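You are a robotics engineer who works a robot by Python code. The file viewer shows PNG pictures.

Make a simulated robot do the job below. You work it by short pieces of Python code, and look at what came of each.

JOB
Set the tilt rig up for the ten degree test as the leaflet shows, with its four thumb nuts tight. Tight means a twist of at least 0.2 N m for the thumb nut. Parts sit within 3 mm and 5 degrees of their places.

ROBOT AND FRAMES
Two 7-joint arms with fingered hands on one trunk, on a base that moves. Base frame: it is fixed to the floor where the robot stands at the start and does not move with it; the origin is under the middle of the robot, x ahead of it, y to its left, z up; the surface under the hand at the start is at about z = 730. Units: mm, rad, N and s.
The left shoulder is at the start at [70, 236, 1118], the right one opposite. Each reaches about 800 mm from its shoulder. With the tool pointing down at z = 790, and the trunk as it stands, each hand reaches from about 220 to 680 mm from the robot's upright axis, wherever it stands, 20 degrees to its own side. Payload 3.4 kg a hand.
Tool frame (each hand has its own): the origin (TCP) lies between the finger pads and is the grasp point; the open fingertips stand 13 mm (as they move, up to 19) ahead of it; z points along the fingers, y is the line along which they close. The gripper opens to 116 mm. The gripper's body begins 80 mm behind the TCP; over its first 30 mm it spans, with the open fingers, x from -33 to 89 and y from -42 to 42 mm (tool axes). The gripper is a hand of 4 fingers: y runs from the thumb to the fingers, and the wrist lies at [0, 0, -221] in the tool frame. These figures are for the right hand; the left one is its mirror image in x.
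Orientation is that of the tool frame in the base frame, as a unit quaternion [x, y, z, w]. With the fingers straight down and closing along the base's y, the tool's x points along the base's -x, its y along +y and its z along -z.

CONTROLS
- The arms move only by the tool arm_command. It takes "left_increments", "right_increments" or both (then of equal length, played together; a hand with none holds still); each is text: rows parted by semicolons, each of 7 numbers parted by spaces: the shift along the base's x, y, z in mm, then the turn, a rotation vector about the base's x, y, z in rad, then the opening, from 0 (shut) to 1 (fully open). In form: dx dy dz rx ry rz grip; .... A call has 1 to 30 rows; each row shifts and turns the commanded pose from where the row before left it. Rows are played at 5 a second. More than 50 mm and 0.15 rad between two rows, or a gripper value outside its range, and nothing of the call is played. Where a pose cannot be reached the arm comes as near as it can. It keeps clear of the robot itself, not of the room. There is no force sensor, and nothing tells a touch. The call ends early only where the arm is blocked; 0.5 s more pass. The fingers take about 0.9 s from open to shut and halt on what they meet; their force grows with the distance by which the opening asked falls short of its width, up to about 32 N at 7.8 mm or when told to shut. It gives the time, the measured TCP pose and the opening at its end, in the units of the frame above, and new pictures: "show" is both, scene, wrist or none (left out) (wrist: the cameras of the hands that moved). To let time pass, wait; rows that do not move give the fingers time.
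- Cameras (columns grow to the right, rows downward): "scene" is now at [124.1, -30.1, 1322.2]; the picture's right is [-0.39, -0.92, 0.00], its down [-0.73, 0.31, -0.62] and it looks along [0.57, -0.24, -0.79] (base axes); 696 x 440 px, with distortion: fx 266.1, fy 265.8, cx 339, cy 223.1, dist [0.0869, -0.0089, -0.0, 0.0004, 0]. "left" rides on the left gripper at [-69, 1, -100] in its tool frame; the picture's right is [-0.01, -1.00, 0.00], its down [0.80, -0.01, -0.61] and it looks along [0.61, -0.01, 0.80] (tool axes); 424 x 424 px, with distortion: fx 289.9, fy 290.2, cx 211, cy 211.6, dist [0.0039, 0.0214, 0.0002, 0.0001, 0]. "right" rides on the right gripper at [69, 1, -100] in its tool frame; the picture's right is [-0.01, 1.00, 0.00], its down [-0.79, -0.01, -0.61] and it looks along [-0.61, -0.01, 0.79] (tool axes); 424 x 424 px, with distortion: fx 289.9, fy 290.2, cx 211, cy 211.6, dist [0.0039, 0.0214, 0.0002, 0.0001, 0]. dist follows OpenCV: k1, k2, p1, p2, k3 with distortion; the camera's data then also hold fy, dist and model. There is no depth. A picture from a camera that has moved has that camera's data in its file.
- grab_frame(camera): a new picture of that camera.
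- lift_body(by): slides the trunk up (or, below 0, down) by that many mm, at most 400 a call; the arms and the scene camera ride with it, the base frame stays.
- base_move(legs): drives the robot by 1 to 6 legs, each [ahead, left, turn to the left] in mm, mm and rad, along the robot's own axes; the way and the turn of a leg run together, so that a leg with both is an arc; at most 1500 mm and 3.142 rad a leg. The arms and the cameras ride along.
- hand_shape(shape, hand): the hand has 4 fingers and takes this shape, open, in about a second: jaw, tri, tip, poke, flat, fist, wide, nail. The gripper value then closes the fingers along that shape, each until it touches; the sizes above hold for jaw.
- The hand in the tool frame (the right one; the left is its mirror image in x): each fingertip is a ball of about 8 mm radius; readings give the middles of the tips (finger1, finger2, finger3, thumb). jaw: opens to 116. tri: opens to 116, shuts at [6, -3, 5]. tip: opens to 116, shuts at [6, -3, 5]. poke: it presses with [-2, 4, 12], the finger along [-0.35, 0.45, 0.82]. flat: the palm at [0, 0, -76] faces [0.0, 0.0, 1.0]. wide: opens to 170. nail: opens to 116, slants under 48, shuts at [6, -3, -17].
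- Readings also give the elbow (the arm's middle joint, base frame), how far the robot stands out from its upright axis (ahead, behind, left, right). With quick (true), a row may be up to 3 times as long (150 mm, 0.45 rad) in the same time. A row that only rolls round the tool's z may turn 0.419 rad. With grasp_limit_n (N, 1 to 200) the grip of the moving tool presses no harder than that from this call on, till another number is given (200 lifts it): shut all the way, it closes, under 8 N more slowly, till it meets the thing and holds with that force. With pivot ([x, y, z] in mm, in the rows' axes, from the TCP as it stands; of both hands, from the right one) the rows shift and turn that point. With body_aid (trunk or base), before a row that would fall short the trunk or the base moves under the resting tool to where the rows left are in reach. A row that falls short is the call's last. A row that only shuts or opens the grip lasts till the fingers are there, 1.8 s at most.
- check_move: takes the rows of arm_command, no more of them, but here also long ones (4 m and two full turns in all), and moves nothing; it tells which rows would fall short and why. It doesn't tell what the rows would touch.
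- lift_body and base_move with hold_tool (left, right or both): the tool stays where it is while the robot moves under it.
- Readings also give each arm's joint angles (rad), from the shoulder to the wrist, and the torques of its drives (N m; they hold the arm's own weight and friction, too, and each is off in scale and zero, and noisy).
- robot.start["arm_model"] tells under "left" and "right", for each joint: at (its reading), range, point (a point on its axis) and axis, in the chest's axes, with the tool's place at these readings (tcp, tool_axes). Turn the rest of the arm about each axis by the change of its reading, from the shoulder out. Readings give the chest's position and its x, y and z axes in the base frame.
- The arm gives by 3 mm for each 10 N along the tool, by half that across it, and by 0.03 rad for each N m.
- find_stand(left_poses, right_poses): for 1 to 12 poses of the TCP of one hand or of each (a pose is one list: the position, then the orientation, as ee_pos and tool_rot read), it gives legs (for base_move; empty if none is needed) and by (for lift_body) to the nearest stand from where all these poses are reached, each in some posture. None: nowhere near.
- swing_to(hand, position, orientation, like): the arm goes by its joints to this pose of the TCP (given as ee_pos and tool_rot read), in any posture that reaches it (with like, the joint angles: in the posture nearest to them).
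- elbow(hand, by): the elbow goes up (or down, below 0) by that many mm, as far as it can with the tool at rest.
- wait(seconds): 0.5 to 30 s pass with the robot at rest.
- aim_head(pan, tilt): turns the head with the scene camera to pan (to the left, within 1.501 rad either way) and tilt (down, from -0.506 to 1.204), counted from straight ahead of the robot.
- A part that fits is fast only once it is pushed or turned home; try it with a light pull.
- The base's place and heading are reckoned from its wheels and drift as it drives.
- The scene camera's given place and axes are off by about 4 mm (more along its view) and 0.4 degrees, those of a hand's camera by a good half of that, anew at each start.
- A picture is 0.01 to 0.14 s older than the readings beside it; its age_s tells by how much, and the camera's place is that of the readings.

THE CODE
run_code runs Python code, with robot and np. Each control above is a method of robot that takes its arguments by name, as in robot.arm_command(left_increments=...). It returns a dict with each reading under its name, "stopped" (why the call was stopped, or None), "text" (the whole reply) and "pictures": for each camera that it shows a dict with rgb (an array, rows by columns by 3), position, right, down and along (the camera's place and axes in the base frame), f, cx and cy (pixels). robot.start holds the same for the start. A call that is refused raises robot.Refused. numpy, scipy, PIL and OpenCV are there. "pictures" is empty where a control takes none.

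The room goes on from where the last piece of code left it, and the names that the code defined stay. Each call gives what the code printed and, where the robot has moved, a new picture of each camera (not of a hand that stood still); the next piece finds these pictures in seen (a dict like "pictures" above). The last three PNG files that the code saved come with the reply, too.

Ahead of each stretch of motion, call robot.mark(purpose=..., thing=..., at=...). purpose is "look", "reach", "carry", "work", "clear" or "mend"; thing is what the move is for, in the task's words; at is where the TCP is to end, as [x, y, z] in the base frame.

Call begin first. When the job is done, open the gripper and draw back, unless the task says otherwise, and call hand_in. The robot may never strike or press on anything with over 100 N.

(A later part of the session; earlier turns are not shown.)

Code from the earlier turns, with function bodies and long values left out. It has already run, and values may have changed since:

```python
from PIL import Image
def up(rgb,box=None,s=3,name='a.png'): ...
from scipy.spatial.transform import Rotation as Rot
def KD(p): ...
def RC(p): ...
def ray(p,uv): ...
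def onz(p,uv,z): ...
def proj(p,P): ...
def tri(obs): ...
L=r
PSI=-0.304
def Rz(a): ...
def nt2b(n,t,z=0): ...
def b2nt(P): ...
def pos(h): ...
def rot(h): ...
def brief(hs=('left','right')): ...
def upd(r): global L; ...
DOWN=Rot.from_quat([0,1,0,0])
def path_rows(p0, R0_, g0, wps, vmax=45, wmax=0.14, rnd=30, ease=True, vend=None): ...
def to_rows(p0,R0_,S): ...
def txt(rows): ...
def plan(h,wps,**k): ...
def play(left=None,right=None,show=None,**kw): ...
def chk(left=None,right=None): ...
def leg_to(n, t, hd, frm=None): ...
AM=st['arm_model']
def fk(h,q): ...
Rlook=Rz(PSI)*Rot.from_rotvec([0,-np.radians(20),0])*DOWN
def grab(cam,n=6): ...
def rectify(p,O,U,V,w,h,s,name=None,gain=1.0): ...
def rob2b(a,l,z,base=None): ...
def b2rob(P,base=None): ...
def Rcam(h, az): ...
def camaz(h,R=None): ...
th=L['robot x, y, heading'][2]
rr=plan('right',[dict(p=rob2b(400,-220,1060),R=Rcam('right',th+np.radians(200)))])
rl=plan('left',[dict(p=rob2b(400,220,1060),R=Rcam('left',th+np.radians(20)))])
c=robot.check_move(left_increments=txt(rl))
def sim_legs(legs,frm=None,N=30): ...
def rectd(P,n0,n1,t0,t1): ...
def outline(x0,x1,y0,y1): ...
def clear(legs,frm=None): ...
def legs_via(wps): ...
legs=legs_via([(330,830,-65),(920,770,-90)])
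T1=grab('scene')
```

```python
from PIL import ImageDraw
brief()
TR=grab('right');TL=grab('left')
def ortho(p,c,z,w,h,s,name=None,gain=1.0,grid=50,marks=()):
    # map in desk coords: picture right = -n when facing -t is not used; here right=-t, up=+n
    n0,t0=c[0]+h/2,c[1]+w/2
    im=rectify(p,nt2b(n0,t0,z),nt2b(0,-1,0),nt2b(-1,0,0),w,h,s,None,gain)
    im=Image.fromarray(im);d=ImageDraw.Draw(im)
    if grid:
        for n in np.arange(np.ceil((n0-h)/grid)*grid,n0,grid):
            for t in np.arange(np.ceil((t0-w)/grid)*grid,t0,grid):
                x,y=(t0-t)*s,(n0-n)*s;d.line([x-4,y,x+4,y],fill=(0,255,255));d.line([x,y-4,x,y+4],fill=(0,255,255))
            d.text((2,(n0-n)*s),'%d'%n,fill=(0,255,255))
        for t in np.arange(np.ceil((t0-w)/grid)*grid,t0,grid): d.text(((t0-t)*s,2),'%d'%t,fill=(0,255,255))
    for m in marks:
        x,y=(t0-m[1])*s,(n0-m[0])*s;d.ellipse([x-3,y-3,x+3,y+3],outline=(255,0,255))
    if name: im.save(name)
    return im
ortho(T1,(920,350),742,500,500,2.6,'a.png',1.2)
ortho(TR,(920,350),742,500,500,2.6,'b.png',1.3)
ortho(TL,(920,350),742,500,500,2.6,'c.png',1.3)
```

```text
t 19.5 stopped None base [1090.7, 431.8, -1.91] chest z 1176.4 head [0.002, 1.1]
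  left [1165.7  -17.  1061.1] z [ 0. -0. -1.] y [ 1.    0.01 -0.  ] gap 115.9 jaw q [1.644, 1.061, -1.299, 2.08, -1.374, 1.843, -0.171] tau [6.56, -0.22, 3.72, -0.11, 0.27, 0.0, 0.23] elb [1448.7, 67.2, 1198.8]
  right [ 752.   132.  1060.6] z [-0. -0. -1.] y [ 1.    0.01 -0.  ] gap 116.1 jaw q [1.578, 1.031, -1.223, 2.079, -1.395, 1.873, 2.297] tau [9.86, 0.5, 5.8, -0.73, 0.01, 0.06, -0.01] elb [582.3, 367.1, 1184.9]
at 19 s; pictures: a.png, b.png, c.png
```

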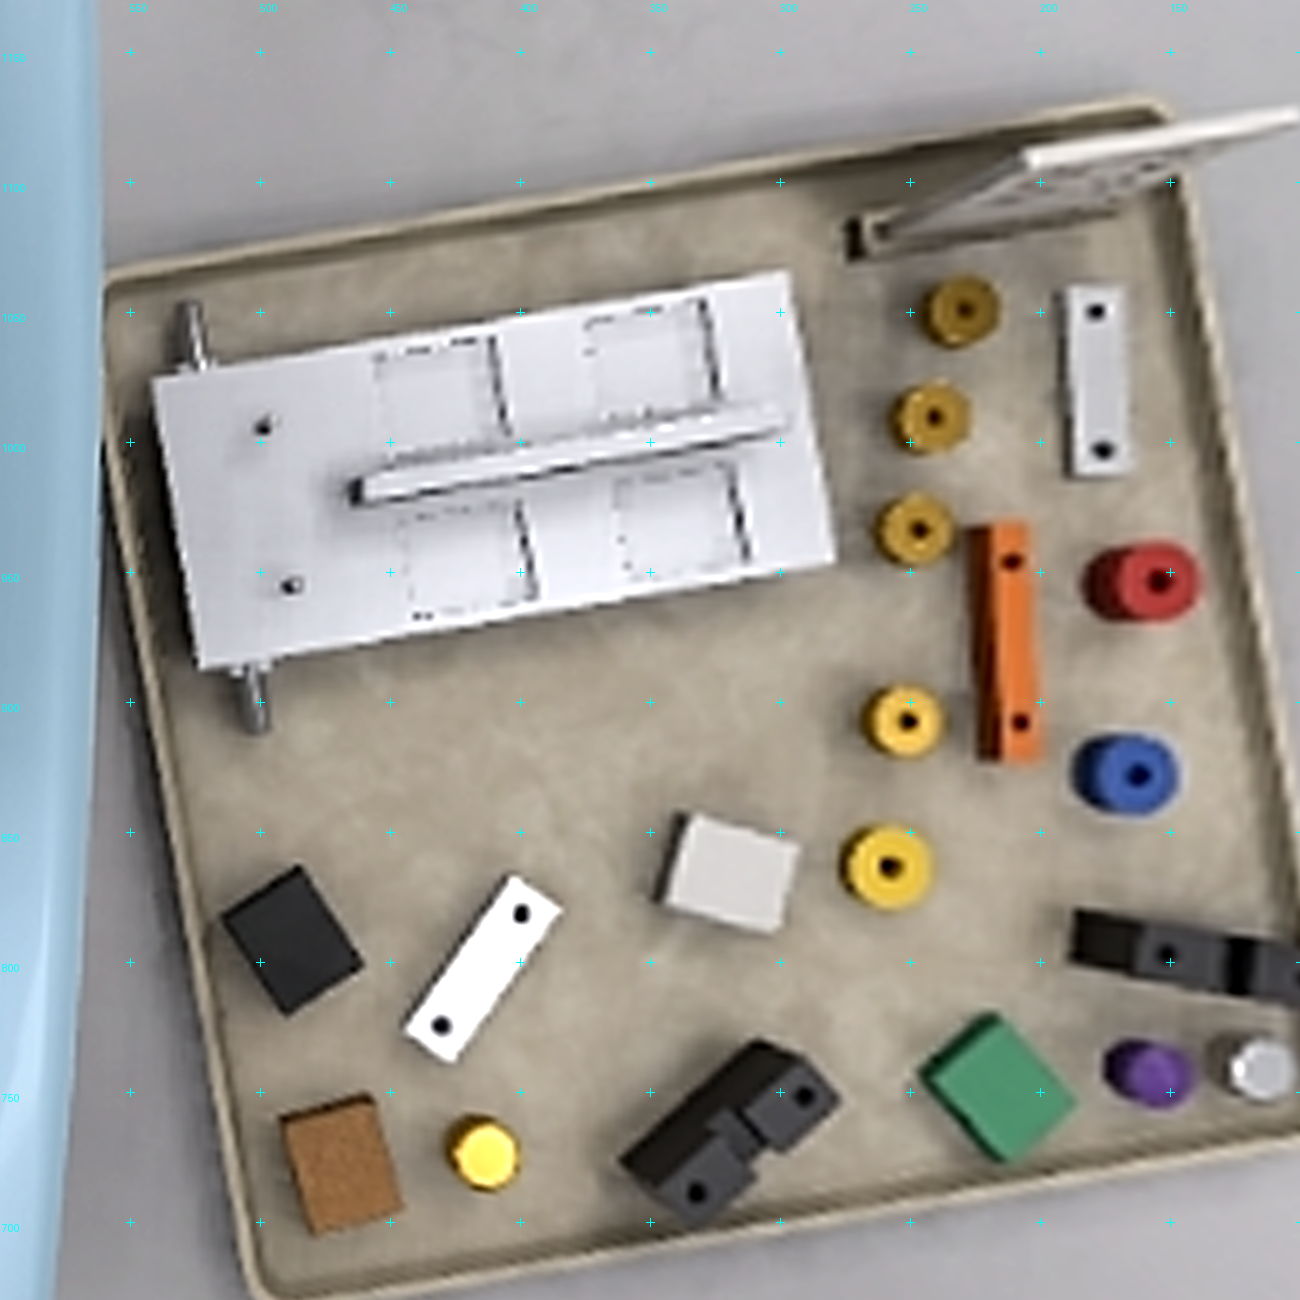

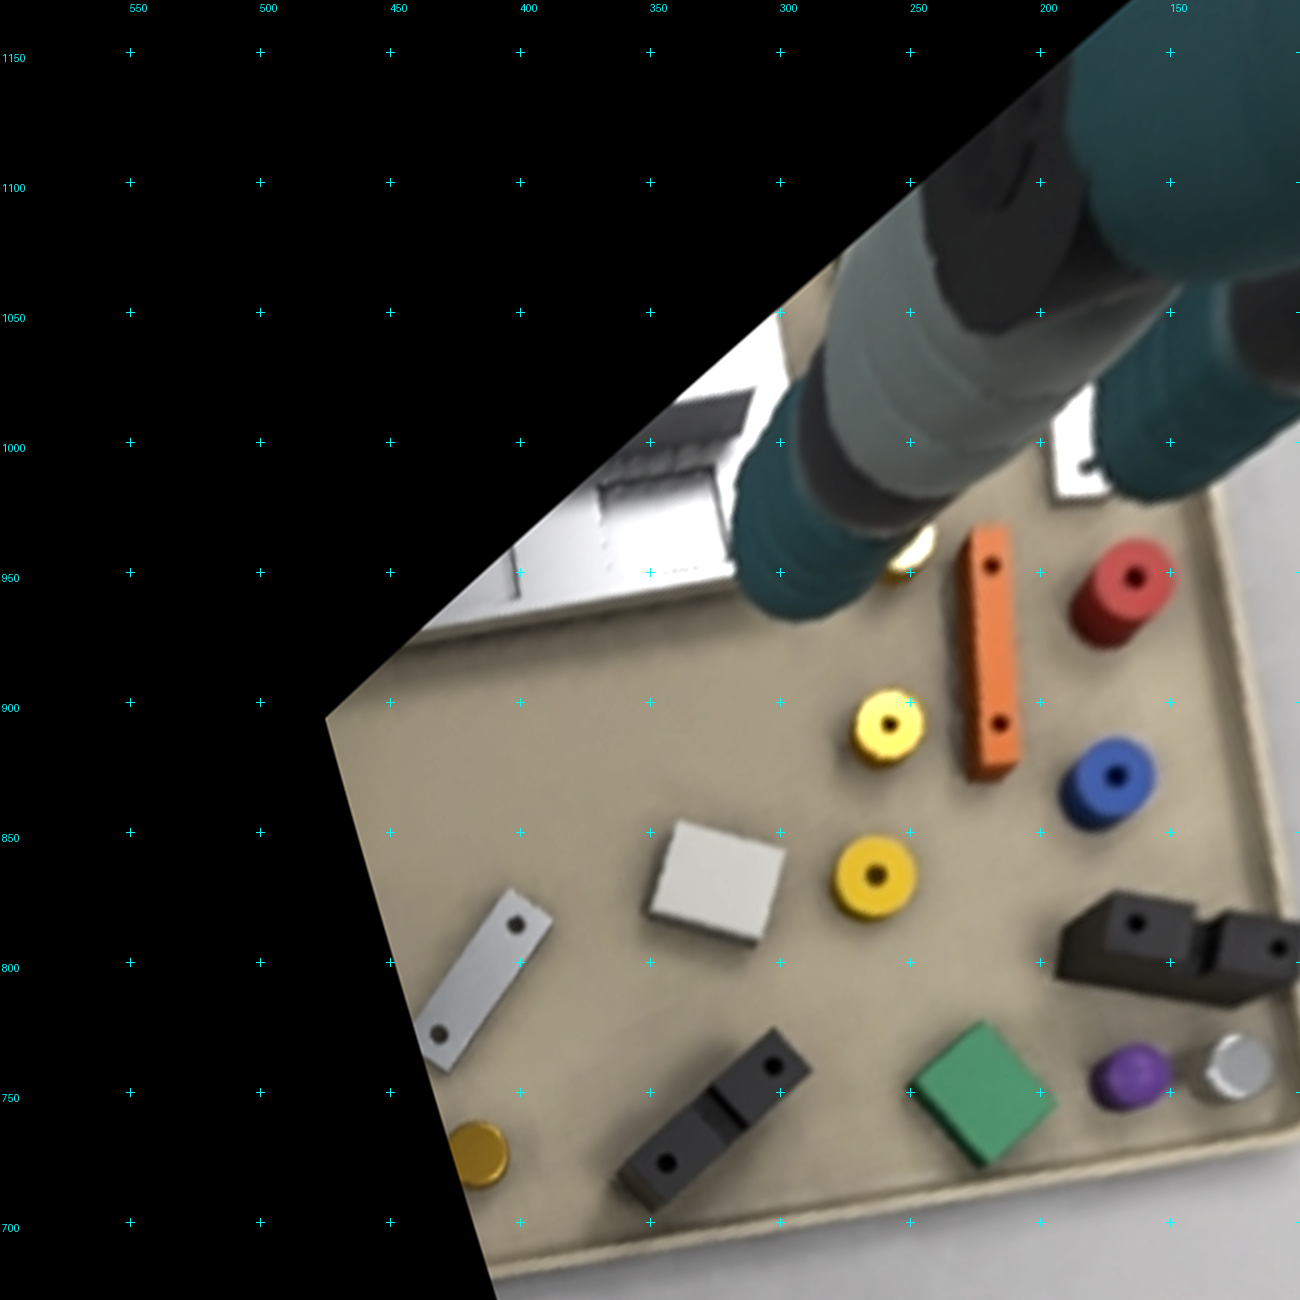

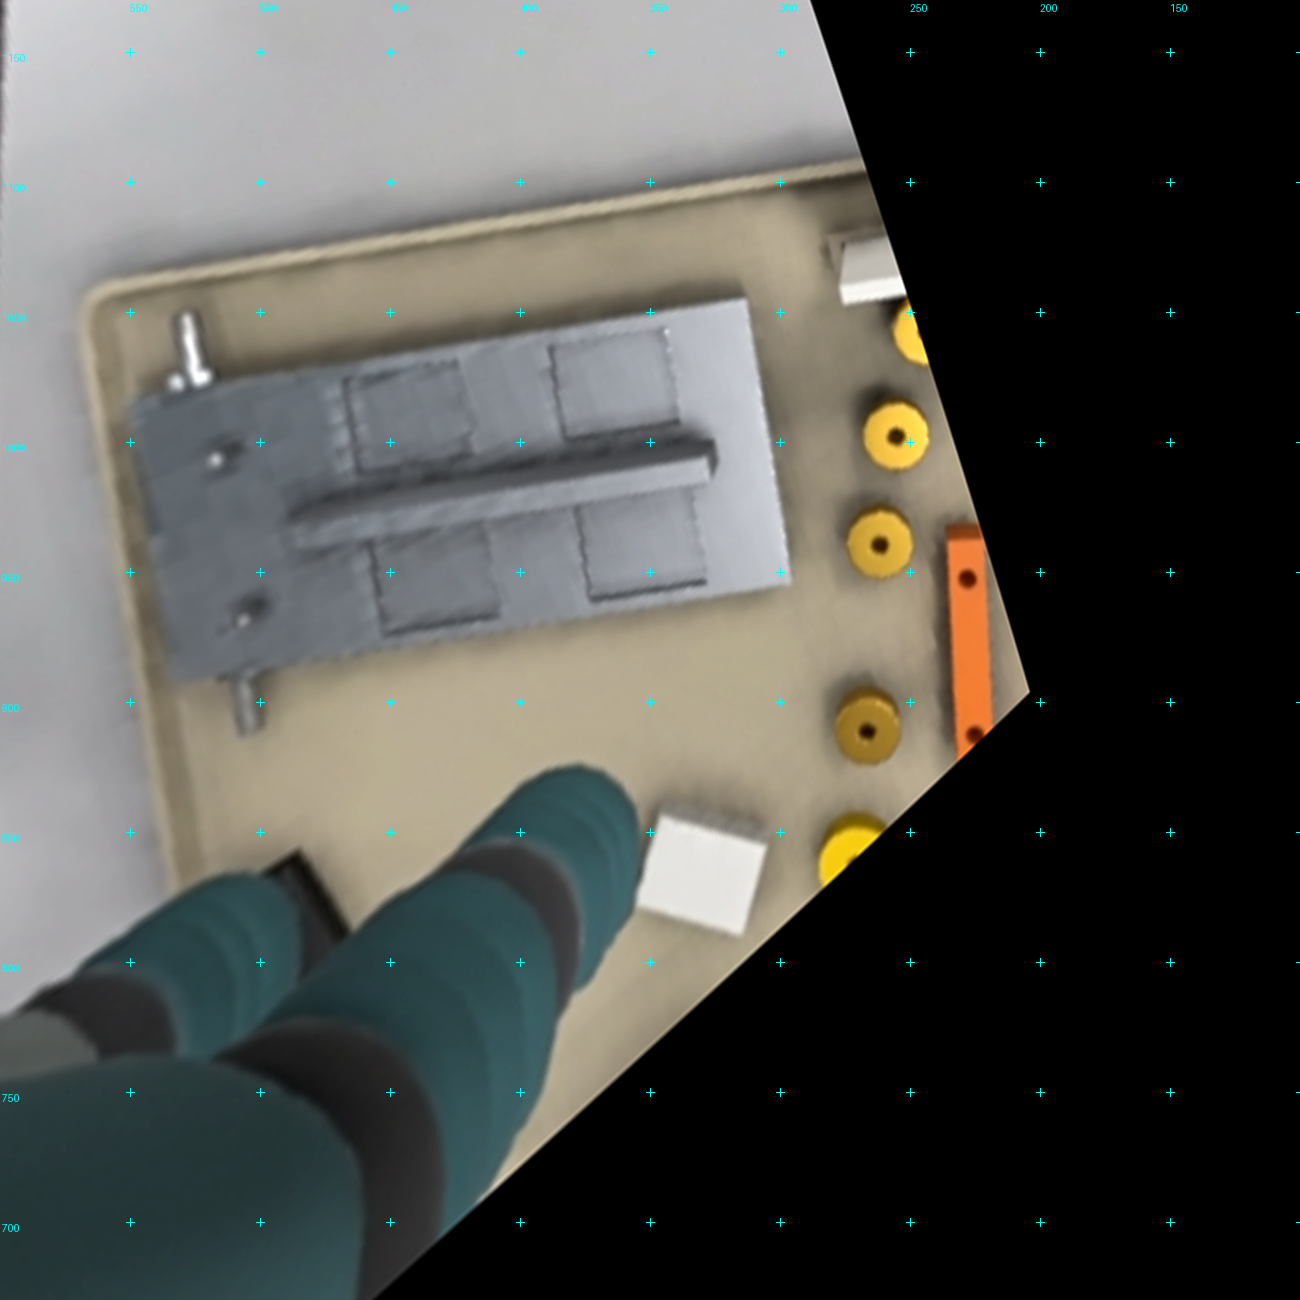

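```python
def o2px(p,xy,c=(920,350),z=742,w=500,h=500,s=2.6):
    n=c[0]+h/2-xy[1]/s;t=c[1]+w/2-xy[0]/s
    return proj(p,nt2b(n,t,z))[0]
F={ # scene,right,left
'nut2':((934,417),None,(896,436)),'nut3':((919,529),None,(880,544)),'nut4':((908,721),(889,724),(868,731)),
'yellow':((890,867),(876,875),None),'barA':((1012,561),(992,566),(967,578)),'barB':((1020,722),(1000,723),(975,734)),
'red':((1157,581),(1135,577),None),'blue':((1139,775),(1117,776),None),
'blk1a':((1167,954),(1136,923),None),'blk2a':((804,1096),(773,1066),None),'blk2b':((696,1193),(667,1163),None),
'strap2a':((521,913),(516,924),None),'strap2b':((442,1025),(439,1034),None),
'wh1':((693,814),(678,821),(660,814)),'wh2':((800,846),(785,851),(767,844)),'wh3':((774,933),(759,940),(741,935)),'wh4':((665,903),(650,909),None),
'pl1':((787,271),None,(746,298)),'pl2':((835,560),None,(791,582)),'pl3':((153,380),None,(128,402)),'pl4':((200,668),None,(172,683)),
'grn1':((996,1014),(983,1021),None),'grn2':((1077,1103),(1057,1102),None),'grn3':((1003,1162),(985,1163),None)}
OBS={}
for k,v in F.items():
    obs=[(p,o2px(p,xy)) for p,xy in zip((T1,TR,TL),v) if xy]
    OBS[k]=obs
    X,e=tri(obs);print(k,b2nt(X),np.round(e,2))
    if len(obs)==3: print('    hands only',b2nt(tri(obs[1:])[0]),np.round(tri(obs[1:])[1],2))
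up(TR['rgb'],(190,0,380,240),6,'a.png')
up(T1['rgb'],(250,145,450,335),6,'b.png')
```

```text
nut2 [1007.48  254.82  762.51] [0.7  1.94]
nut3 [966.51 260.11 760.8 ] [1.01 2.76]
nut4 [891.25 261.17 749.74] [1.96 2.4  5.71]
    hands only [889.88 263.01 746.1 ] [2.26 3.55]
yellow [835.53 259.78 740.46] [1.02 1.78]
barA [950.57 223.37 751.64] [2.17 2.81 7.12]
    hands only [948.77 225.06 747.73] [2.34 4.6 ]
barB [890.77 220.31 751.38] [2.06 2.38 7.57]
    hands only [889.29 222.02 747.61] [2.35 4.74]
red [945.38 163.8  748.55] [1.14 1.75]
blue [871.46 168.57 745.42] [1.21 1.92]
blk1a [806.83 174.71 767.6 ] [1.26 2.08]
blk2a [754.52 307.93 769.54] [0.98 1.92]
blk2b [719.2  346.98 770.2 ] [0.69 1.45]
strap2a [817.3  399.81 737.78] [0.78 1.65]
strap2b [774.17 430.1  738.35] [0.63 1.45]
wh1 [856.44 340.4  745.44] [1.92 2.65 4.75]
    hands only [855.44 342.7  741.67] [2.99 3.  ]
wh2 [844.55 299.6  745.37] [1.86 2.23 5.45]
    hands only [843.69 301.59 741.73] [2.68 3.39]
wh3 [810.68 309.62 745.94] [1.87 2.49 5.06]
    hands only [809.2  311.65 742.4 ] [2.66 3.22]
wh4 [821.59 347.6  743.18] [1.16 2.27]
pl1 [1059.88  310.23  766.21] [0.17 0.41]
pl2 [954.45 292.91 764.19] [0.88 2.15]
pl3 [1020.28  542.35  755.42] [0.59 0.63]
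pl4 [913.52 525.53 754.43] [0.35 0.48]
grn1 [779.   218.36 739.89] [0.89 1.54]
grn2 [746.4  192.55 746.54] [1.11 1.9 ]
grn3 [723.38 219.67 745.31] [1.07 1.9 ]
at 19 s; pictures: a.png, b.png
```

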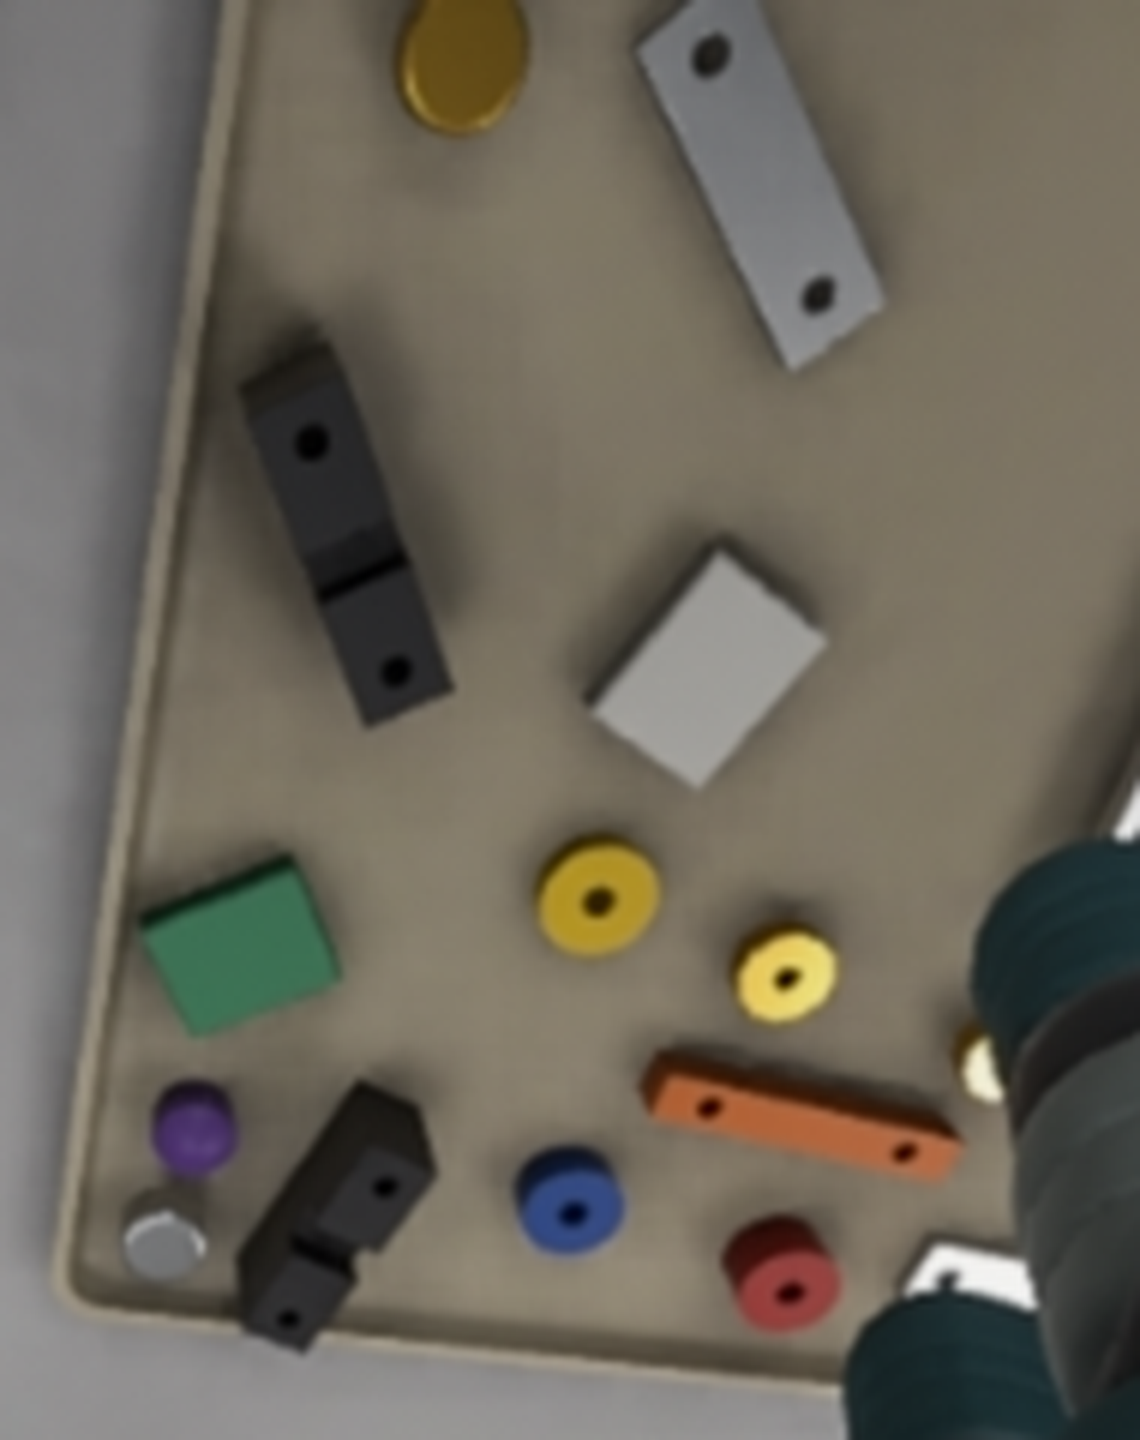

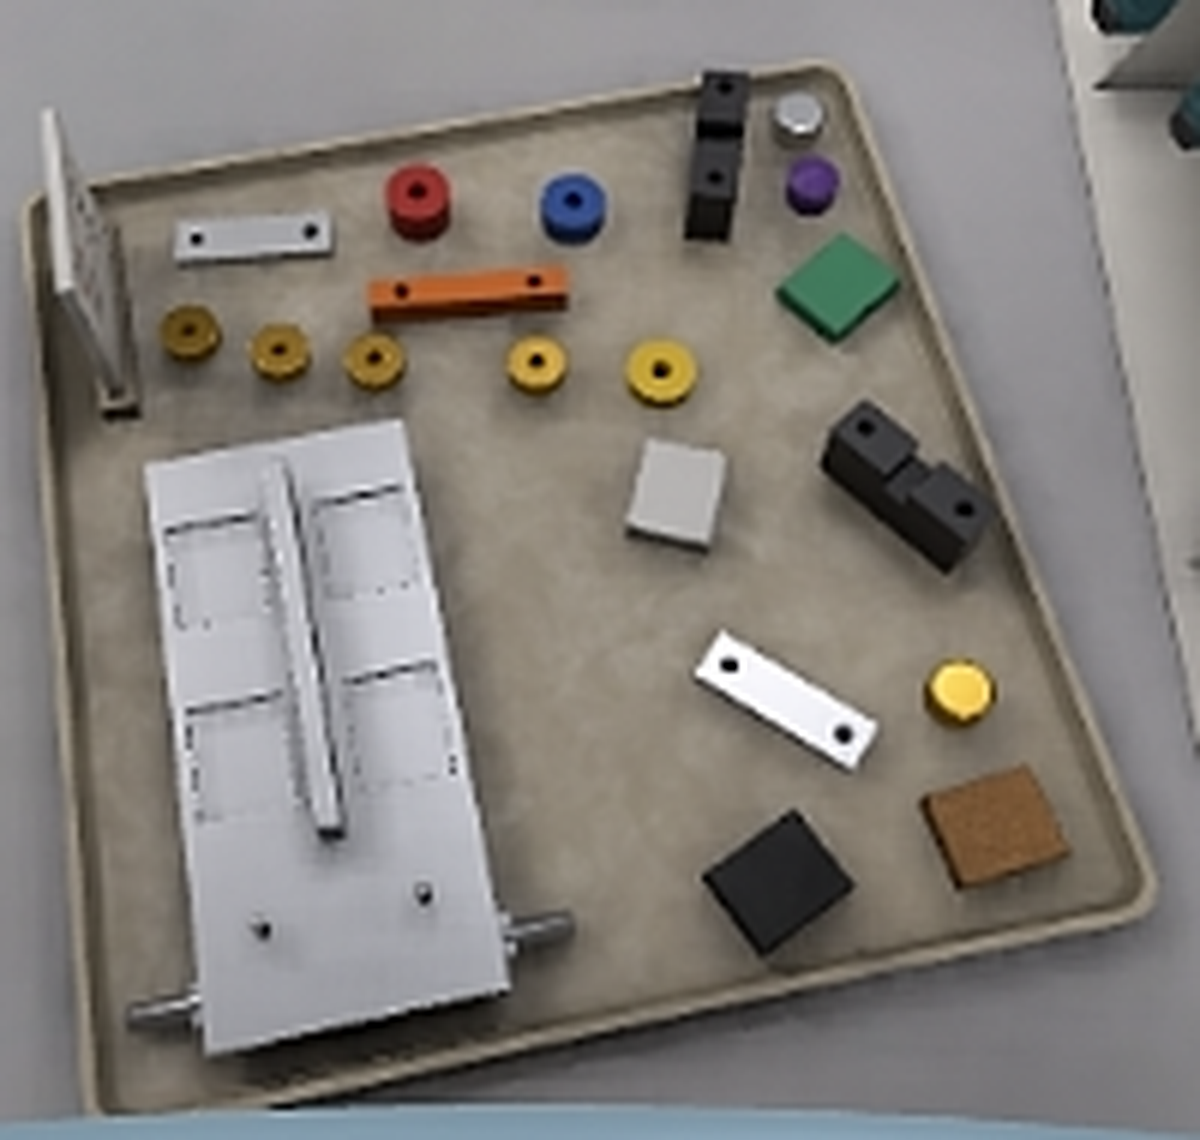

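```python
def ik_step(h,q,p,R,it=8):
    q=np.array(q,float);rg=np.array(AM[h]['range'])
    for i in range(it):
        pp,RR,pts,ax=fk(h,q)
        e=np.r_[(p-pp)/300,Rot.from_matrix(R@RR.T).as_rotvec()]
        if np.linalg.norm(e)<1e-4:break
        J=np.vstack([np.cross(ax,pp-pts).T/300,ax.T]);free=np.ones(7)
        for k in range(3):
            Jf=J*free;dq=Jf.T@np.linalg.solve(Jf@Jf.T+1e-4*np.eye(6),e)
            bad=((q+dq<rg[:,0])|(q+dq>rg[:,1]))&(free>0)
            if not bad.any():break
            free[bad]=0
        m=np.abs(dq).max()
        q=np.clip(q+dq*min(1,0.3/max(m,1e-9)),rg[:,0],rg[:,1])
    pp,RR,pts,ax=fk(h,q)
    return q,np.linalg.norm(p-pp),Rot.from_matrix(R@RR.T).magnitude()
def ik_path(h,q,poses,base=None,cz=None):
    # poses: list of (p,Rot) in base frame; straight segments
    base=base if base is not None else L['robot x, y, heading'];cz=cz or L['chest position'][2]
    Rb=Rz(base[2]).as_matrix();o=np.array([base[0],base[1],cz])+Rb@np.array([4.5,0,0]);out=[]
    for p,R in poses:
        p1=Rb.T@(np.array(p)-o);R1=Rb.T@R.as_matrix();p0,R0_,_,_=fk(h,q)
        w=Rot.from_matrix(R1@R0_.T).as_rotvec();N=int(max(np.linalg.norm(p1-p0)/25,np.linalg.norm(w)/0.1))+1
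        for i in range(1,N+1):
            q,ep,er=ik_step(h,q,p0+(p1-p0)*i/N,Rot.from_rotvec(w*i/N).as_matrix()@R0_)
            pp,RR,pts,ax=fk(h,q);out.append(dict(q=q,ep=ep,er=er,pts=np.vstack([pts,pp])@Rb.T+o))
    return out
# test against the moves made so far
o=ik_path('right',[1.62,0.85,-1.15,1.765,-1.442,2.011,2.52],[(nt2b(432,160,927),Rlook)],[91,376.1,-0.312],1118.6)[-1];print(o['q'],o['pts'][3],'was [1.36 1.14 -1.286 2.189 -1.89 1.508 2.588] [138.4 -133.6 1095.6]')
b0=[148.6,575.2,-0.308]
o=ik_path('right',[1.358,1.141,-1.285,2.187,-1.89,1.504,2.587],[(rob2b(400,-220,1060,b0),Rcam('right',-0.308+np.radians(200)))],b0,1176.5)[-1];print(o['q'],o['pts'][3],'was [1.58 1.031 -1.223 2.079 -1.393 1.873 2.297] [232.7 67.5 1186.6]')
o=ik_path('left',[1.51,0.579,-1.187,1.388,-1.691,1.906,-0.792],[(rob2b(400,220,1060,b0),Rcam('left',-0.308+np.radians(20)))],b0,1176.5)[-1];print(o['q'],o['pts'][3],'was [1.644 1.059 -1.299 2.079 -1.375 1.841 -0.173] [505 943.8 1197.9]')
print('leaflet top near corner',b2nt(onz(T1,[(547.5,221.5),(482,46)],995)),'base',b2nt(onz(T1,[(449.5,271.5),(537,272),(425,139)],731)))
print('desk edge (left cam)',b2nt(onz(TL,[(70,185),(320,258)],730)),'desk sides',b2nt(onz(T1,[(60,334),(175,58),(634,334),(495,25)],730)))
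print('robot',b2nt(L['robot x, y, heading'][:2]+[0]),np.degrees(L['robot x, y, heading'][2]-PSI))
```

```text
[ 1.34  1.13 -1.27  2.2  -1.9   1.53  2.61] [ 147.48 -137.09 1094.89] was [1.36 1.14 -1.286 2.189 -1.89 1.508 2.588] [138.4 -133.6 1095.6]
[ 1.53  1.03 -1.19  2.07 -1.41  1.89  2.28] [ 234.3    69.04 1182.13] was [1.58 1.031 -1.223 2.079 -1.393 1.873 2.297] [232.7 67.5 1186.6]
[ 1.41  0.99 -1.04  2.07 -1.46  1.96 -0.15] [ 515.32  933.04 1164.12] was [1.644 1.059 -1.299 2.079 -1.375 1.841 -0.173] [505 943.8 1197.9]
leaflet top near corner [[586.75 443.95 995.  ]
 [571.25  12.6  995.  ]] base [[632.78 442.3  731.  ]
 [433.72 447.66 731.  ]
 [615.07  16.65 731.  ]]
desk edge (left cam) [[1287.36  600.47  730.  ]
 [ 777.94  623.7   730.  ]] desk sides [[1481.7   537.42  730.  ]
 [1463.53 -391.41  730.  ]
 [ 296.96  579.45  730.  ]
 [ 253.64 -544.72  730.  ]]
robot [911.43 738.49   0.  ] -92.0170218980102
at 19 s; pictures: none, as the robot has not moved
```

```python
ORG=np.zeros(3)
def nt2b(n,t,z=0): return Rz(PSI).apply([n,t,z])+ORG
def b2nt(P): return Rz(-PSI).apply(np.array(P,float)-ORG)
def ortho(p,c,z,w,h,s,name=None,gain=1.0,grid=50,marks=()):
    n0,t0=c[0]+h/2,c[1]+w/2
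    im=rectify(p,nt2b(n0,t0,z),Rz(PSI).apply([0,-1,0]),Rz(PSI).apply([-1,0,0]),w,h,s,None,gain)
    im=Image.fromarray(im);d=ImageDraw.Draw(im)
    if grid:
        for n in np.arange(np.ceil((n0-h)/grid)*grid,n0,grid):
            for t in np.arange(np.ceil((t0-w)/grid)*grid,t0,grid):
                x,y=(t0-t)*s,(n0-n)*s;d.line([x-4,y,x+4,y],fill=(0,255,255));d.line([x,y-4,x,y+4],fill=(0,255,255))
            d.text((2,(n0-n)*s),'%d'%n,fill=(0,255,255))
        for t in np.arange(np.ceil((t0-w)/grid)*grid,t0,grid): d.text(((t0-t)*s,2),'%d'%t,fill=(0,255,255))
    for m in marks:
        x,y=(t0-m[1])*s,(n0-m[0])*s;d.ellipse([x-3,y-3,x+3,y+3],outline=(255,0,255))
    if name: im.save(name)
    return im
def register(Pb,Pnt):
    global PSI,ORG
    A=np.array(Pnt,float)[:,:2];B=np.array(Pb,float)[:,:2];a=A-A.mean(0);b=B-B.mean(0)
    PSI=float(np.arctan2((a[:,0]*b[:,1]-a[:,1]*b[:,0]).sum(),(a*b).sum()))
    ORG=np.r_[B.mean(0),0]-Rz(PSI).apply(np.r_[A.mean(0),0])
    print('reg PSI',round(PSI,4),'ORG',ORG,'res',np.round(np.linalg.norm(b2nt(np.c_[B,np.zeros(len(B))])[:,:2]-A,axis=1),1))
# part map in the old odometry desk frame -> base frame
old=dict(blk1=(802.5,149,-99.5),blk2=(737,327.5,-48),red=(945,164,0),blue=(871,169,0),yellow=(835.5,260,0),purple=(758,166,0),silver=(760,127,0),brass=(726,417,0),
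 nut1=(1048,238,0),nut2=(1007,250,0),nut3=(965,256,0),nut4=(891,259,0),bar=(921,221,3),strap1=(1023,180,3),strap2=(796,415,-35),white=(833,324,-106),green=(751,219,-139),black=(808,489,30),cork=(722,471,12),plate=(989,418,-81),card=(1087,218,-81))
oldb={k:(nt2b(v[0],v[1]),np.radians(v[2])+PSI) for k,v in old.items()}
register([nt2b(586.75,443.95),nt2b(571.25,12.6),nt2b(1287.4,600.5),nt2b(777.9,623.7)],[(619,481),(619,50),(1313,657),(803,657)])
MAP={k:(*b2nt(v[0])[:2],np.degrees(v[1]-PSI)) for k,v in oldb.items()}
for k,v in MAP.items():print(k,np.round(v,1))
def where(): 
    b=L['robot x, y, heading'];p=b2nt([b[0],b[1],0]);return np.array([p[0],p[1],np.degrees(b[2]-PSI)])
print('robot',where())
def stand2base(n,t,hd): p=nt2b(n,t);return [p[0],p[1],np.radians(hd)+PSI]
def leaf_d(P):
    Q=b2nt(P);a=np.array([468,730.]);v=np.array([151,265.]);Ln=np.linalg.norm(v);v=v/Ln
    q=Q[:,[0,2]]-a;s=np.clip(q@v,0,Ln);d=np.linalg.norm(q-s[:,None]*v,axis=1)
    return np.hypot(d,np.maximum(np.maximum(50-Q[:,1],Q[:,1]-481),0))
def arm_clear(o):
    m=1e9
    for s in o:
        P=s['pts']
        for a,b,r in ((P[1],P[3],60),(P[3],P[5],50),(P[5],P[7],55)):
            m=min(m,(leaf_d(a+np.linspace(0,1,12)[:,None]*(b-a))-r).min())
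    return m
def pose_nt(h,n,t,z,az): return nt2b(n,t,z),Rcam(h,np.radians(az)+PSI)
def evalstand(stand,jobs,cz=None):
    b=stand2base(*stand);out=[]
    for h,poses in jobs:
        o=ik_path(h,L[h+'_joint angles'],poses,b,cz);e=o[-1]
        out.append('%s err %.1f/%.3f clr %.0f q4 %.2f q6 %.2f q7 %.2f elb %s'%(h,max(s['ep'] for s in o),max(s['er'] for s in o),arm_clear(o),e['q'][3],e['q'][5],e['q'][6],b2nt(e['pts'][3]).round()))
    print(stand,' | '.join(out))
b1,b2=MAP['blk1'],MAP['blk2']
jobs=[('left',[pose_nt('left',b1[0],b1[1],1000,b1[2]),pose_nt('left',b1[0],b1[1],763,b1[2])]),('right',[pose_nt('right',b2[0],b2[1],1040,b2[2]+180),pose_nt('right',b2[0],b2[1],760,b2[2]+180)])]
for s in [(940,700,-100),(980,700,-105),(1000,700,-112),(960,690,-108),(1020,700,-115)]: evalstand(s,jobs)
```

```text
reg PSI -0.3361 ORG [-49.05   0.78   0.  ] res [3.  4.1 1.  6.8]
blk1 [843.9 190.1 -97.7]
blk2 [772.7 366.4 -46.2]
red [985.8 209.7   1.8]
blue [911.7 212.3   1.8]
yellow [873.3 302.1   1.8]
purple [798.9 205.7   1.8]
silver [802.1 166.7   1.8]
brass [758.8 455.5   1.8]
nut1 [1086.4  286.9    1.8]
nut2 [1045.   297.6    1.8]
nut3 [1002.9  302.3    1.8]
nut4 [928.8 302.9   1.8]
bar [960.  265.9   4.8]
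strap1 [1063.3  228.2    4.8]
strap2 [828.8 455.8 -33.2]
white [ 868.7  366.  -104.2]
green [ 790.2  258.4 -137.2]
black [838.5 530.1  31.8]
cork [753.1 509.3  13.8]
plate [1021.7  464.9  -79.2]
card [1126.   268.2  -79.2]
robot [933.85 782.78 -90.18]
(940, 700, -100) left err 0.0/0.000 clr 170 q4 0.90 q6 1.27 q7 -0.59 elb [1091.  342. 1079.] | right err 0.0/0.000 clr -15 q4 1.96 q6 1.33 q7 1.99 elb [ 512.  498. 1068.]
(980, 700, -105) left err 0.0/0.000 clr 170 q4 0.86 q6 1.27 q7 -0.54 elb [1097.  330. 1079.] | right err 0.0/0.000 clr -8 q4 1.90 q6 1.33 q7 1.84 elb [ 535.  536. 1068.]
(1000, 700, -112) left err 0.0/0.000 clr 170 q4 1.00 q6 1.27 q7 -0.43 elb [1111.  302. 1080.] | right err 0.0/0.000 clr -4 q4 1.79 q6 1.33 q7 1.72 elb [ 558.  565. 1066.]
(960, 690, -108) left err 0.0/0.000 clr 170 q4 1.14 q6 1.28 q7 -0.42 elb [1113.  297. 1079.] | right err 0.0/0.000 clr -12 q4 1.88 q6 1.34 q7 1.88 elb [ 527.  527. 1065.]
(1020, 700, -115) left err 0.0/0.000 clr 170 q4 0.99 q6 1.27 q7 -0.41 elb [1114.  295. 1080.] | right err 0.0/0.000 clr 5 q4 1.74 q6 1.33 q7 1.63 elb [ 576.  583. 1066.]
at 19 s; pictures: none, as the robot has not moved
```

```python
def swivel(h,q,dz):
    q=np.array(q,float);p,R,pts,_=fk(h,q);z0=pts[3][2]
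    for i in range(200):
        pp,RR,pts,ax=fk(h,q)
        if (pts[3][2]-z0)*np.sign(dz)>=abs(dz):break
        J=np.vstack([np.cross(ax,pp-pts).T/300,ax.T]);n=np.linalg.svd(J)[2][-1]
        d=fk(h,q+n*1e-3)[2][3][2]-pts[3][2]
        q=ik_step(h,q+n*0.02*np.sign(d*dz),p,R)[0]
    return q
def evalstand(stand,jobs,cz=None,up_={}):
    b=stand2base(*stand);out=[]
    for h,poses in jobs:
        q=L[h+'_joint angles']
        if up_.get(h): q=swivel(h,q,up_[h])
        o=ik_path(h,q,poses,b,cz);e=o[-1]
        out.append('%s err %.1f/%.3f clr %.0f q %s elb %s'%(h,max(s['ep'] for s in o),max(s['er'] for s in o),arm_clear(o),e['q'].round(2),b2nt(e['pts'][3]).round()))
    print(stand,'\n    '+'\n    '.join(out))
for s in [(980,700,-105),(1000,700,-110)]:
    for u in (60,110): evalstand(s,jobs,up_={'right':u})
jobs2=[('left',[pose_nt('left',b2[0],b2[1],1000,b2[2]),pose_nt('left',b2[0],b2[1],763,b2[2])]),('right',[pose_nt('right',b1[0],b1[1],1040,b1[2]+180),pose_nt('right',b1[0],b1[1],760,b1[2]+180)])]
for s in [(1000,690,-100),(1040,690,-103)]:
    for u in (0,60): evalstand(s,jobs2,up_={'right':u})
```

```text
(980, 700, -105) 
    left err 0.0/0.000 clr 170 q [ 1.21  0.   -1.66  0.86 -1.78  1.27 -0.54] elb [1097.  330. 1079.]
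    right err 0.0/0.000 clr 27 q [ 1.47  0.59 -2.1   1.9  -1.87  1.06  1.96] elb [ 546.  496. 1138.]
(980, 700, -105) 
    left err 0.0/0.000 clr 170 q [ 1.21  0.   -1.66  0.86 -1.78  1.27 -0.54] elb [1097.  330. 1079.]
    right err 0.0/0.000 clr 36 q [ 1.71  0.42 -2.38  1.9  -1.71  0.82  2.03] elb [ 577.  467. 1192.]
(1000, 700, -110) 
    left err 0.0/0.000 clr 170 q [ 1.22  0.09 -1.65  0.93 -1.79  1.27 -0.47] elb [1107.  312. 1080.]
    right err 0.0/0.000 clr 31 q [ 1.46  0.53 -2.08  1.82 -1.83  1.06  1.85] elb [ 561.  522. 1136.]
(1000, 700, -110) 
    left err 0.0/0.000 clr 170 q [ 1.22  0.09 -1.65  0.93 -1.79  1.27 -0.47] elb [1107.  312. 1080.]
    right err 0.0/0.000 clr 31 q [ 1.69  0.37 -2.36  1.82 -1.65  0.83  1.9 ] elb [ 589.  494. 1189.]
(1000, 690, -100) 
    left err 0.0/0.000 clr 99 q [ 1.23 -0.37 -1.9   1.02 -1.74  1.24  0.83] elb [1060.  375. 1087.]
    right err 0.0/0.000 clr 32 q [ 1.18  0.27 -1.61  1.14 -1.86  1.29  2.45] elb [ 668.  422. 1073.]
(1000, 690, -100) 
    left err 0.0/0.000 clr 99 q [ 1.23 -0.37 -1.9   1.02 -1.74  1.24  0.83] elb [1060.  375. 1087.]
    right err 0.0/0.000 clr 77 q [ 1.42  0.21 -2.02  1.14 -1.5   1.07  2.47] elb [ 678.  402. 1124.]
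(1040, 690, -103) 
    left err 28.1/0.074 clr 99 q [ 0.91 -0.4  -1.43  0.82 -2.29  1.48  0.71] elb [1082.  409. 1033.]
    right err 0.0/0.000 clr 49 q [ 1.18  0.27 -1.59  1.08 -1.85  1.29  2.34] elb [ 695.  439. 1073.]
(1040, 690, -103) 
    left err 28.1/0.074 clr 99 q [ 0.91 -0.4  -1.43  0.82 -2.29  1.48  0.71] elb [1082.  409. 1033.]
    right err 0.0/0.000 clr 91 q [ 1.41  0.21 -2.01  1.08 -1.49  1.08  2.36] elb [ 702.  421. 1121.]
at 19 s; pictures: none, as the robot has not moved
```

```python
def g_of(mm): return float(np.clip(mm/116,0,1))
def W(h,n,t,z,az,g=None,**k):
    p,R=pose_nt(h,n,t,z,az);return dict(p=p,R=R,g=None if g is None else g_of(g),**k)
robot.mark(purpose="reach",thing="the two bearing blocks",at=list(nt2b(b1[0],b1[1],763)))
legs=legs_via([(985,700,-107)]);print(clear(legs))
r=upd(robot.base_move(legs=legs))
r=upd(robot.elbow(hand='right',by=70));brief();print(where())
T2=grab('scene')
print('leaflet top now',b2nt(pos('right')),b2nt(L['right_elbow']))
ortho(T2,(900,350),768,560,560,2.2,'a.png',1.2,marks=[MAP['blk1'],MAP['blk2']])
```

```text
{'col': 75, 'foot': 75, 'chair': 98, 'chairarm': 155, 'chest': 142}
t 22.5 stopped None base [1109.9, 337.2, -2.199] chest z 1175.8 head [0.0, 1.1]
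  left [1052.8 -114.4 1060.5] z [-0. -0. -1.] y [ 0.96 -0.28 -0.  ] gap 115.9 jaw q [1.646, 1.059, -1.297, 2.079, -1.372, 1.843, -0.171] tau [6.78, -0.67, 3.86, -0.2, 0.26, -0.02, 0.23] elb [1346.5, -119.3, 1195.2]
  right [ 699.8  146.6 1061.1] z [-0. -0. -1.] y [ 0.96 -0.28  0.  ] gap 116.1 jaw q [2.143, 1.04, -1.854, 2.077, -1.223, 1.621, 2.227] tau [9.81, -2.5, 5.59, -2.08, 0.06, 0.0, -0.02] elb [616.1, 441.0, 1257.3]
[ 983.17  699.8  -106.74]
leaflet top now [ 658.87  384.62 1061.1 ] [ 482.76  634.95 1257.3 ]
at 23 s; pictures: scene, right, left, a.png
```

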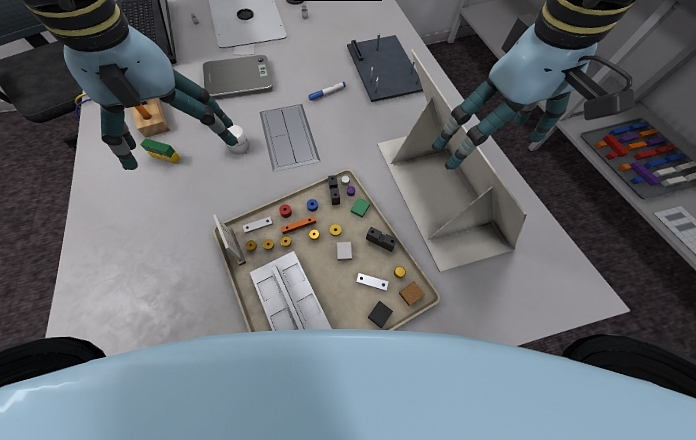

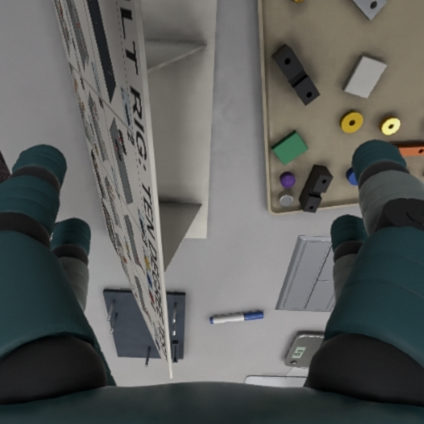

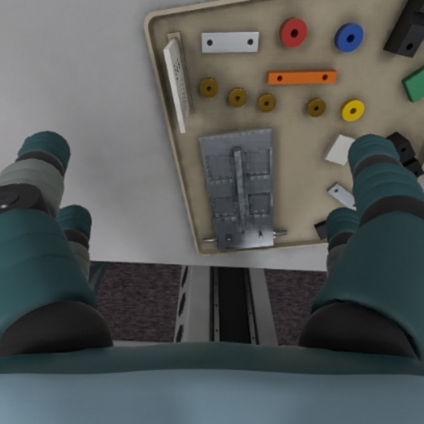

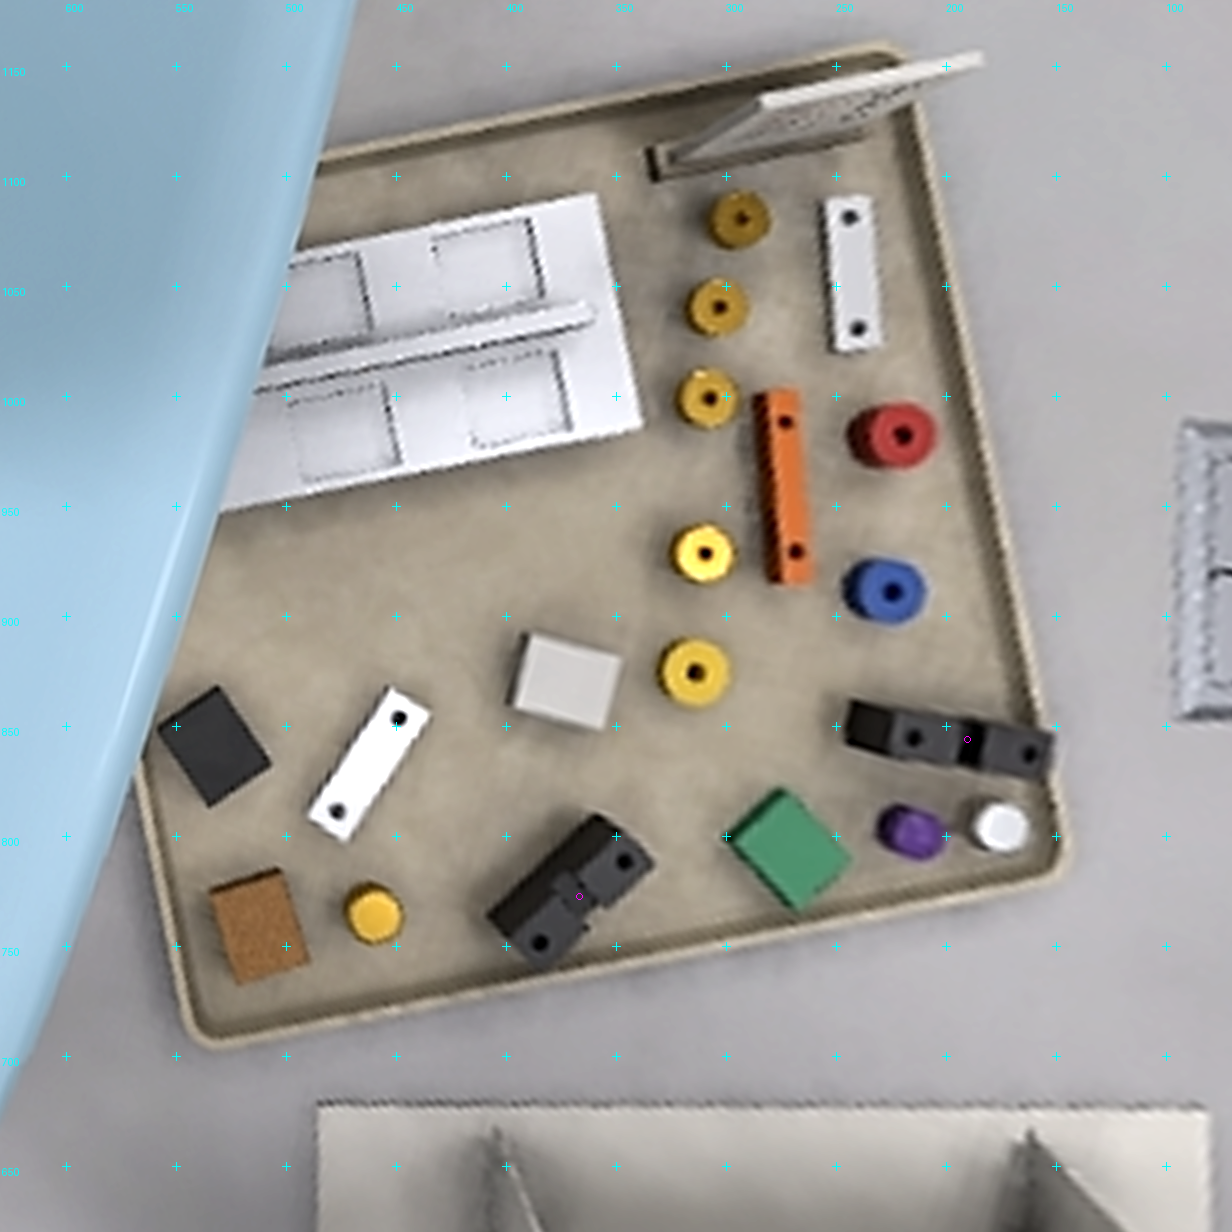

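```python
TR2=grab('right');TL2=grab('left')
print('leaflet top right corner',b2nt(tri([(T2,(411,49)),(TR2,(172,378))])[0]), 'top left',b2nt(onz(T2,[(527,213)],992)))
rl=plan('left',[W('left',b1[0]+10,b1[1]+10,930,b1[2],44),W('left',b1[0]-2,b1[1]-1,815,b1[2],44)])
rr=plan('right',[W('right',b2[0],b2[1],1020,b2[2]+180,50),W('right',b2[0]-2,b2[1]-1,815,b2[2]+180,44)])
chk(rl,rr)
def simrows(h,rows):
    p=pos(h);R=rot(h);ps=[]
    for x in rows: p=p+x[:3];R=Rot.from_rotvec(x[3:6])*R;ps.append((p,R))
    o=ik_path(h,L[h+'_joint angles'],ps);e=o[-1]
    print(h,'rows',len(rows),'err %.1f/%.3f clr %.0f q %s elb %s'%(max(s['ep'] for s in o),max(s['er'] for s in o),arm_clear(o),e['q'].round(2),b2nt(e['pts'][3]).round()));return o
o=simrows('left',rl);o=simrows('right',rr)
```

```text
leaflet top right corner [619.35  51.2  996.  ] top left [[610.87 477.9  992.  ]]
left every row is in reach
left fingertips at the last pose, as now bent (base frame): [[859.0, -145.0, 810.0], [876.0, -111.0, 810.0], [758.0, -51.0, 810.0], [741.0, -85.0, 810.0]]
right every row is in reach
right fingertips at the last pose, as now bent (base frame): [[851.0, 137.0, 810.0], [867.0, 102.0, 810.0], [747.0, 47.0, 810.0], [731.0, 82.0, 810.0]]
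left rows 11 err 0.0/0.000 clr 168 q [ 1.3   0.11 -1.62  1.04 -1.77  1.37 -0.46] elb [1114.  310. 1101.]
right rows 12 err 0.0/0.000 clr 24 q [ 1.63  0.59 -2.1   1.99 -1.73  1.1   1.93] elb [ 541.  507. 1178.]
at 23 s; pictures: scene
```

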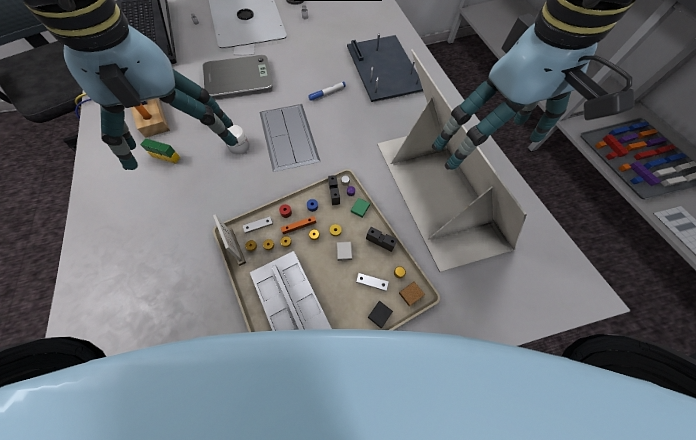

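```python
r=play(left=rl,right=rr);brief();print(L['left_fingertips'],L['right_fingertips']);print(b2nt(L['right_elbow']),b2nt(pos('left')),b2nt(pos('right')))
A_L=grab('left');A_R=grab('right')
def side(ims,name,s=2.2,gain=1.4):
    a=np.hstack([np.clip(p['rgb']*gain,0,255).astype(np.uint8) for p in ims]);up(a,None,s,name)
side([A_L,A_R],'a.png',2)
```

```text
t 25.5 stopped None base [1109.9, 337.2, -2.199] chest z 1175.8 head [0.0, 1.1]
  left [ 808.4 -101.2  815.6] z [ 0.  0. -1.] y [ 0.89 -0.45  0.  ] gap 43.4 jaw q [1.297, 0.129, -1.599, 1.054, -1.778, 1.386, -0.456] tau [11.1, -0.74, 3.28, 1.63, 0.28, -0.01, 0.24] elb [1107.5, -75.5, 1101.7]
  right [801.   92.6 815.4] z [-0.  0. -1.] y [0.91 0.41 0.  ] gap 43.8 jaw q [1.634, 0.583, -2.087, 1.984, -1.73, 1.112, 1.932] tau [11.52, 0.95, 5.46, 0.72, -0.08, -0.01, 0.04] elb [629.2, 304.2, 1172.1]
[[-19.0, 30.0, 4.9], [18.7, 29.3, 4.6], [18.7, -29.9, 5.3], [-19.0, -29.8, 4.8]] [[19.7, 29.8, 5.3], [-19.2, 30.1, 5.1], [-18.2, -29.7, 4.7], [19.4, -30.2, 4.6]]
[ 540.24  510.12 1172.1 ] [843.11 186.5  815.6 ] [772.22 367.01 815.4 ]
at 25 s; pictures: scene, right, left, a.png
```

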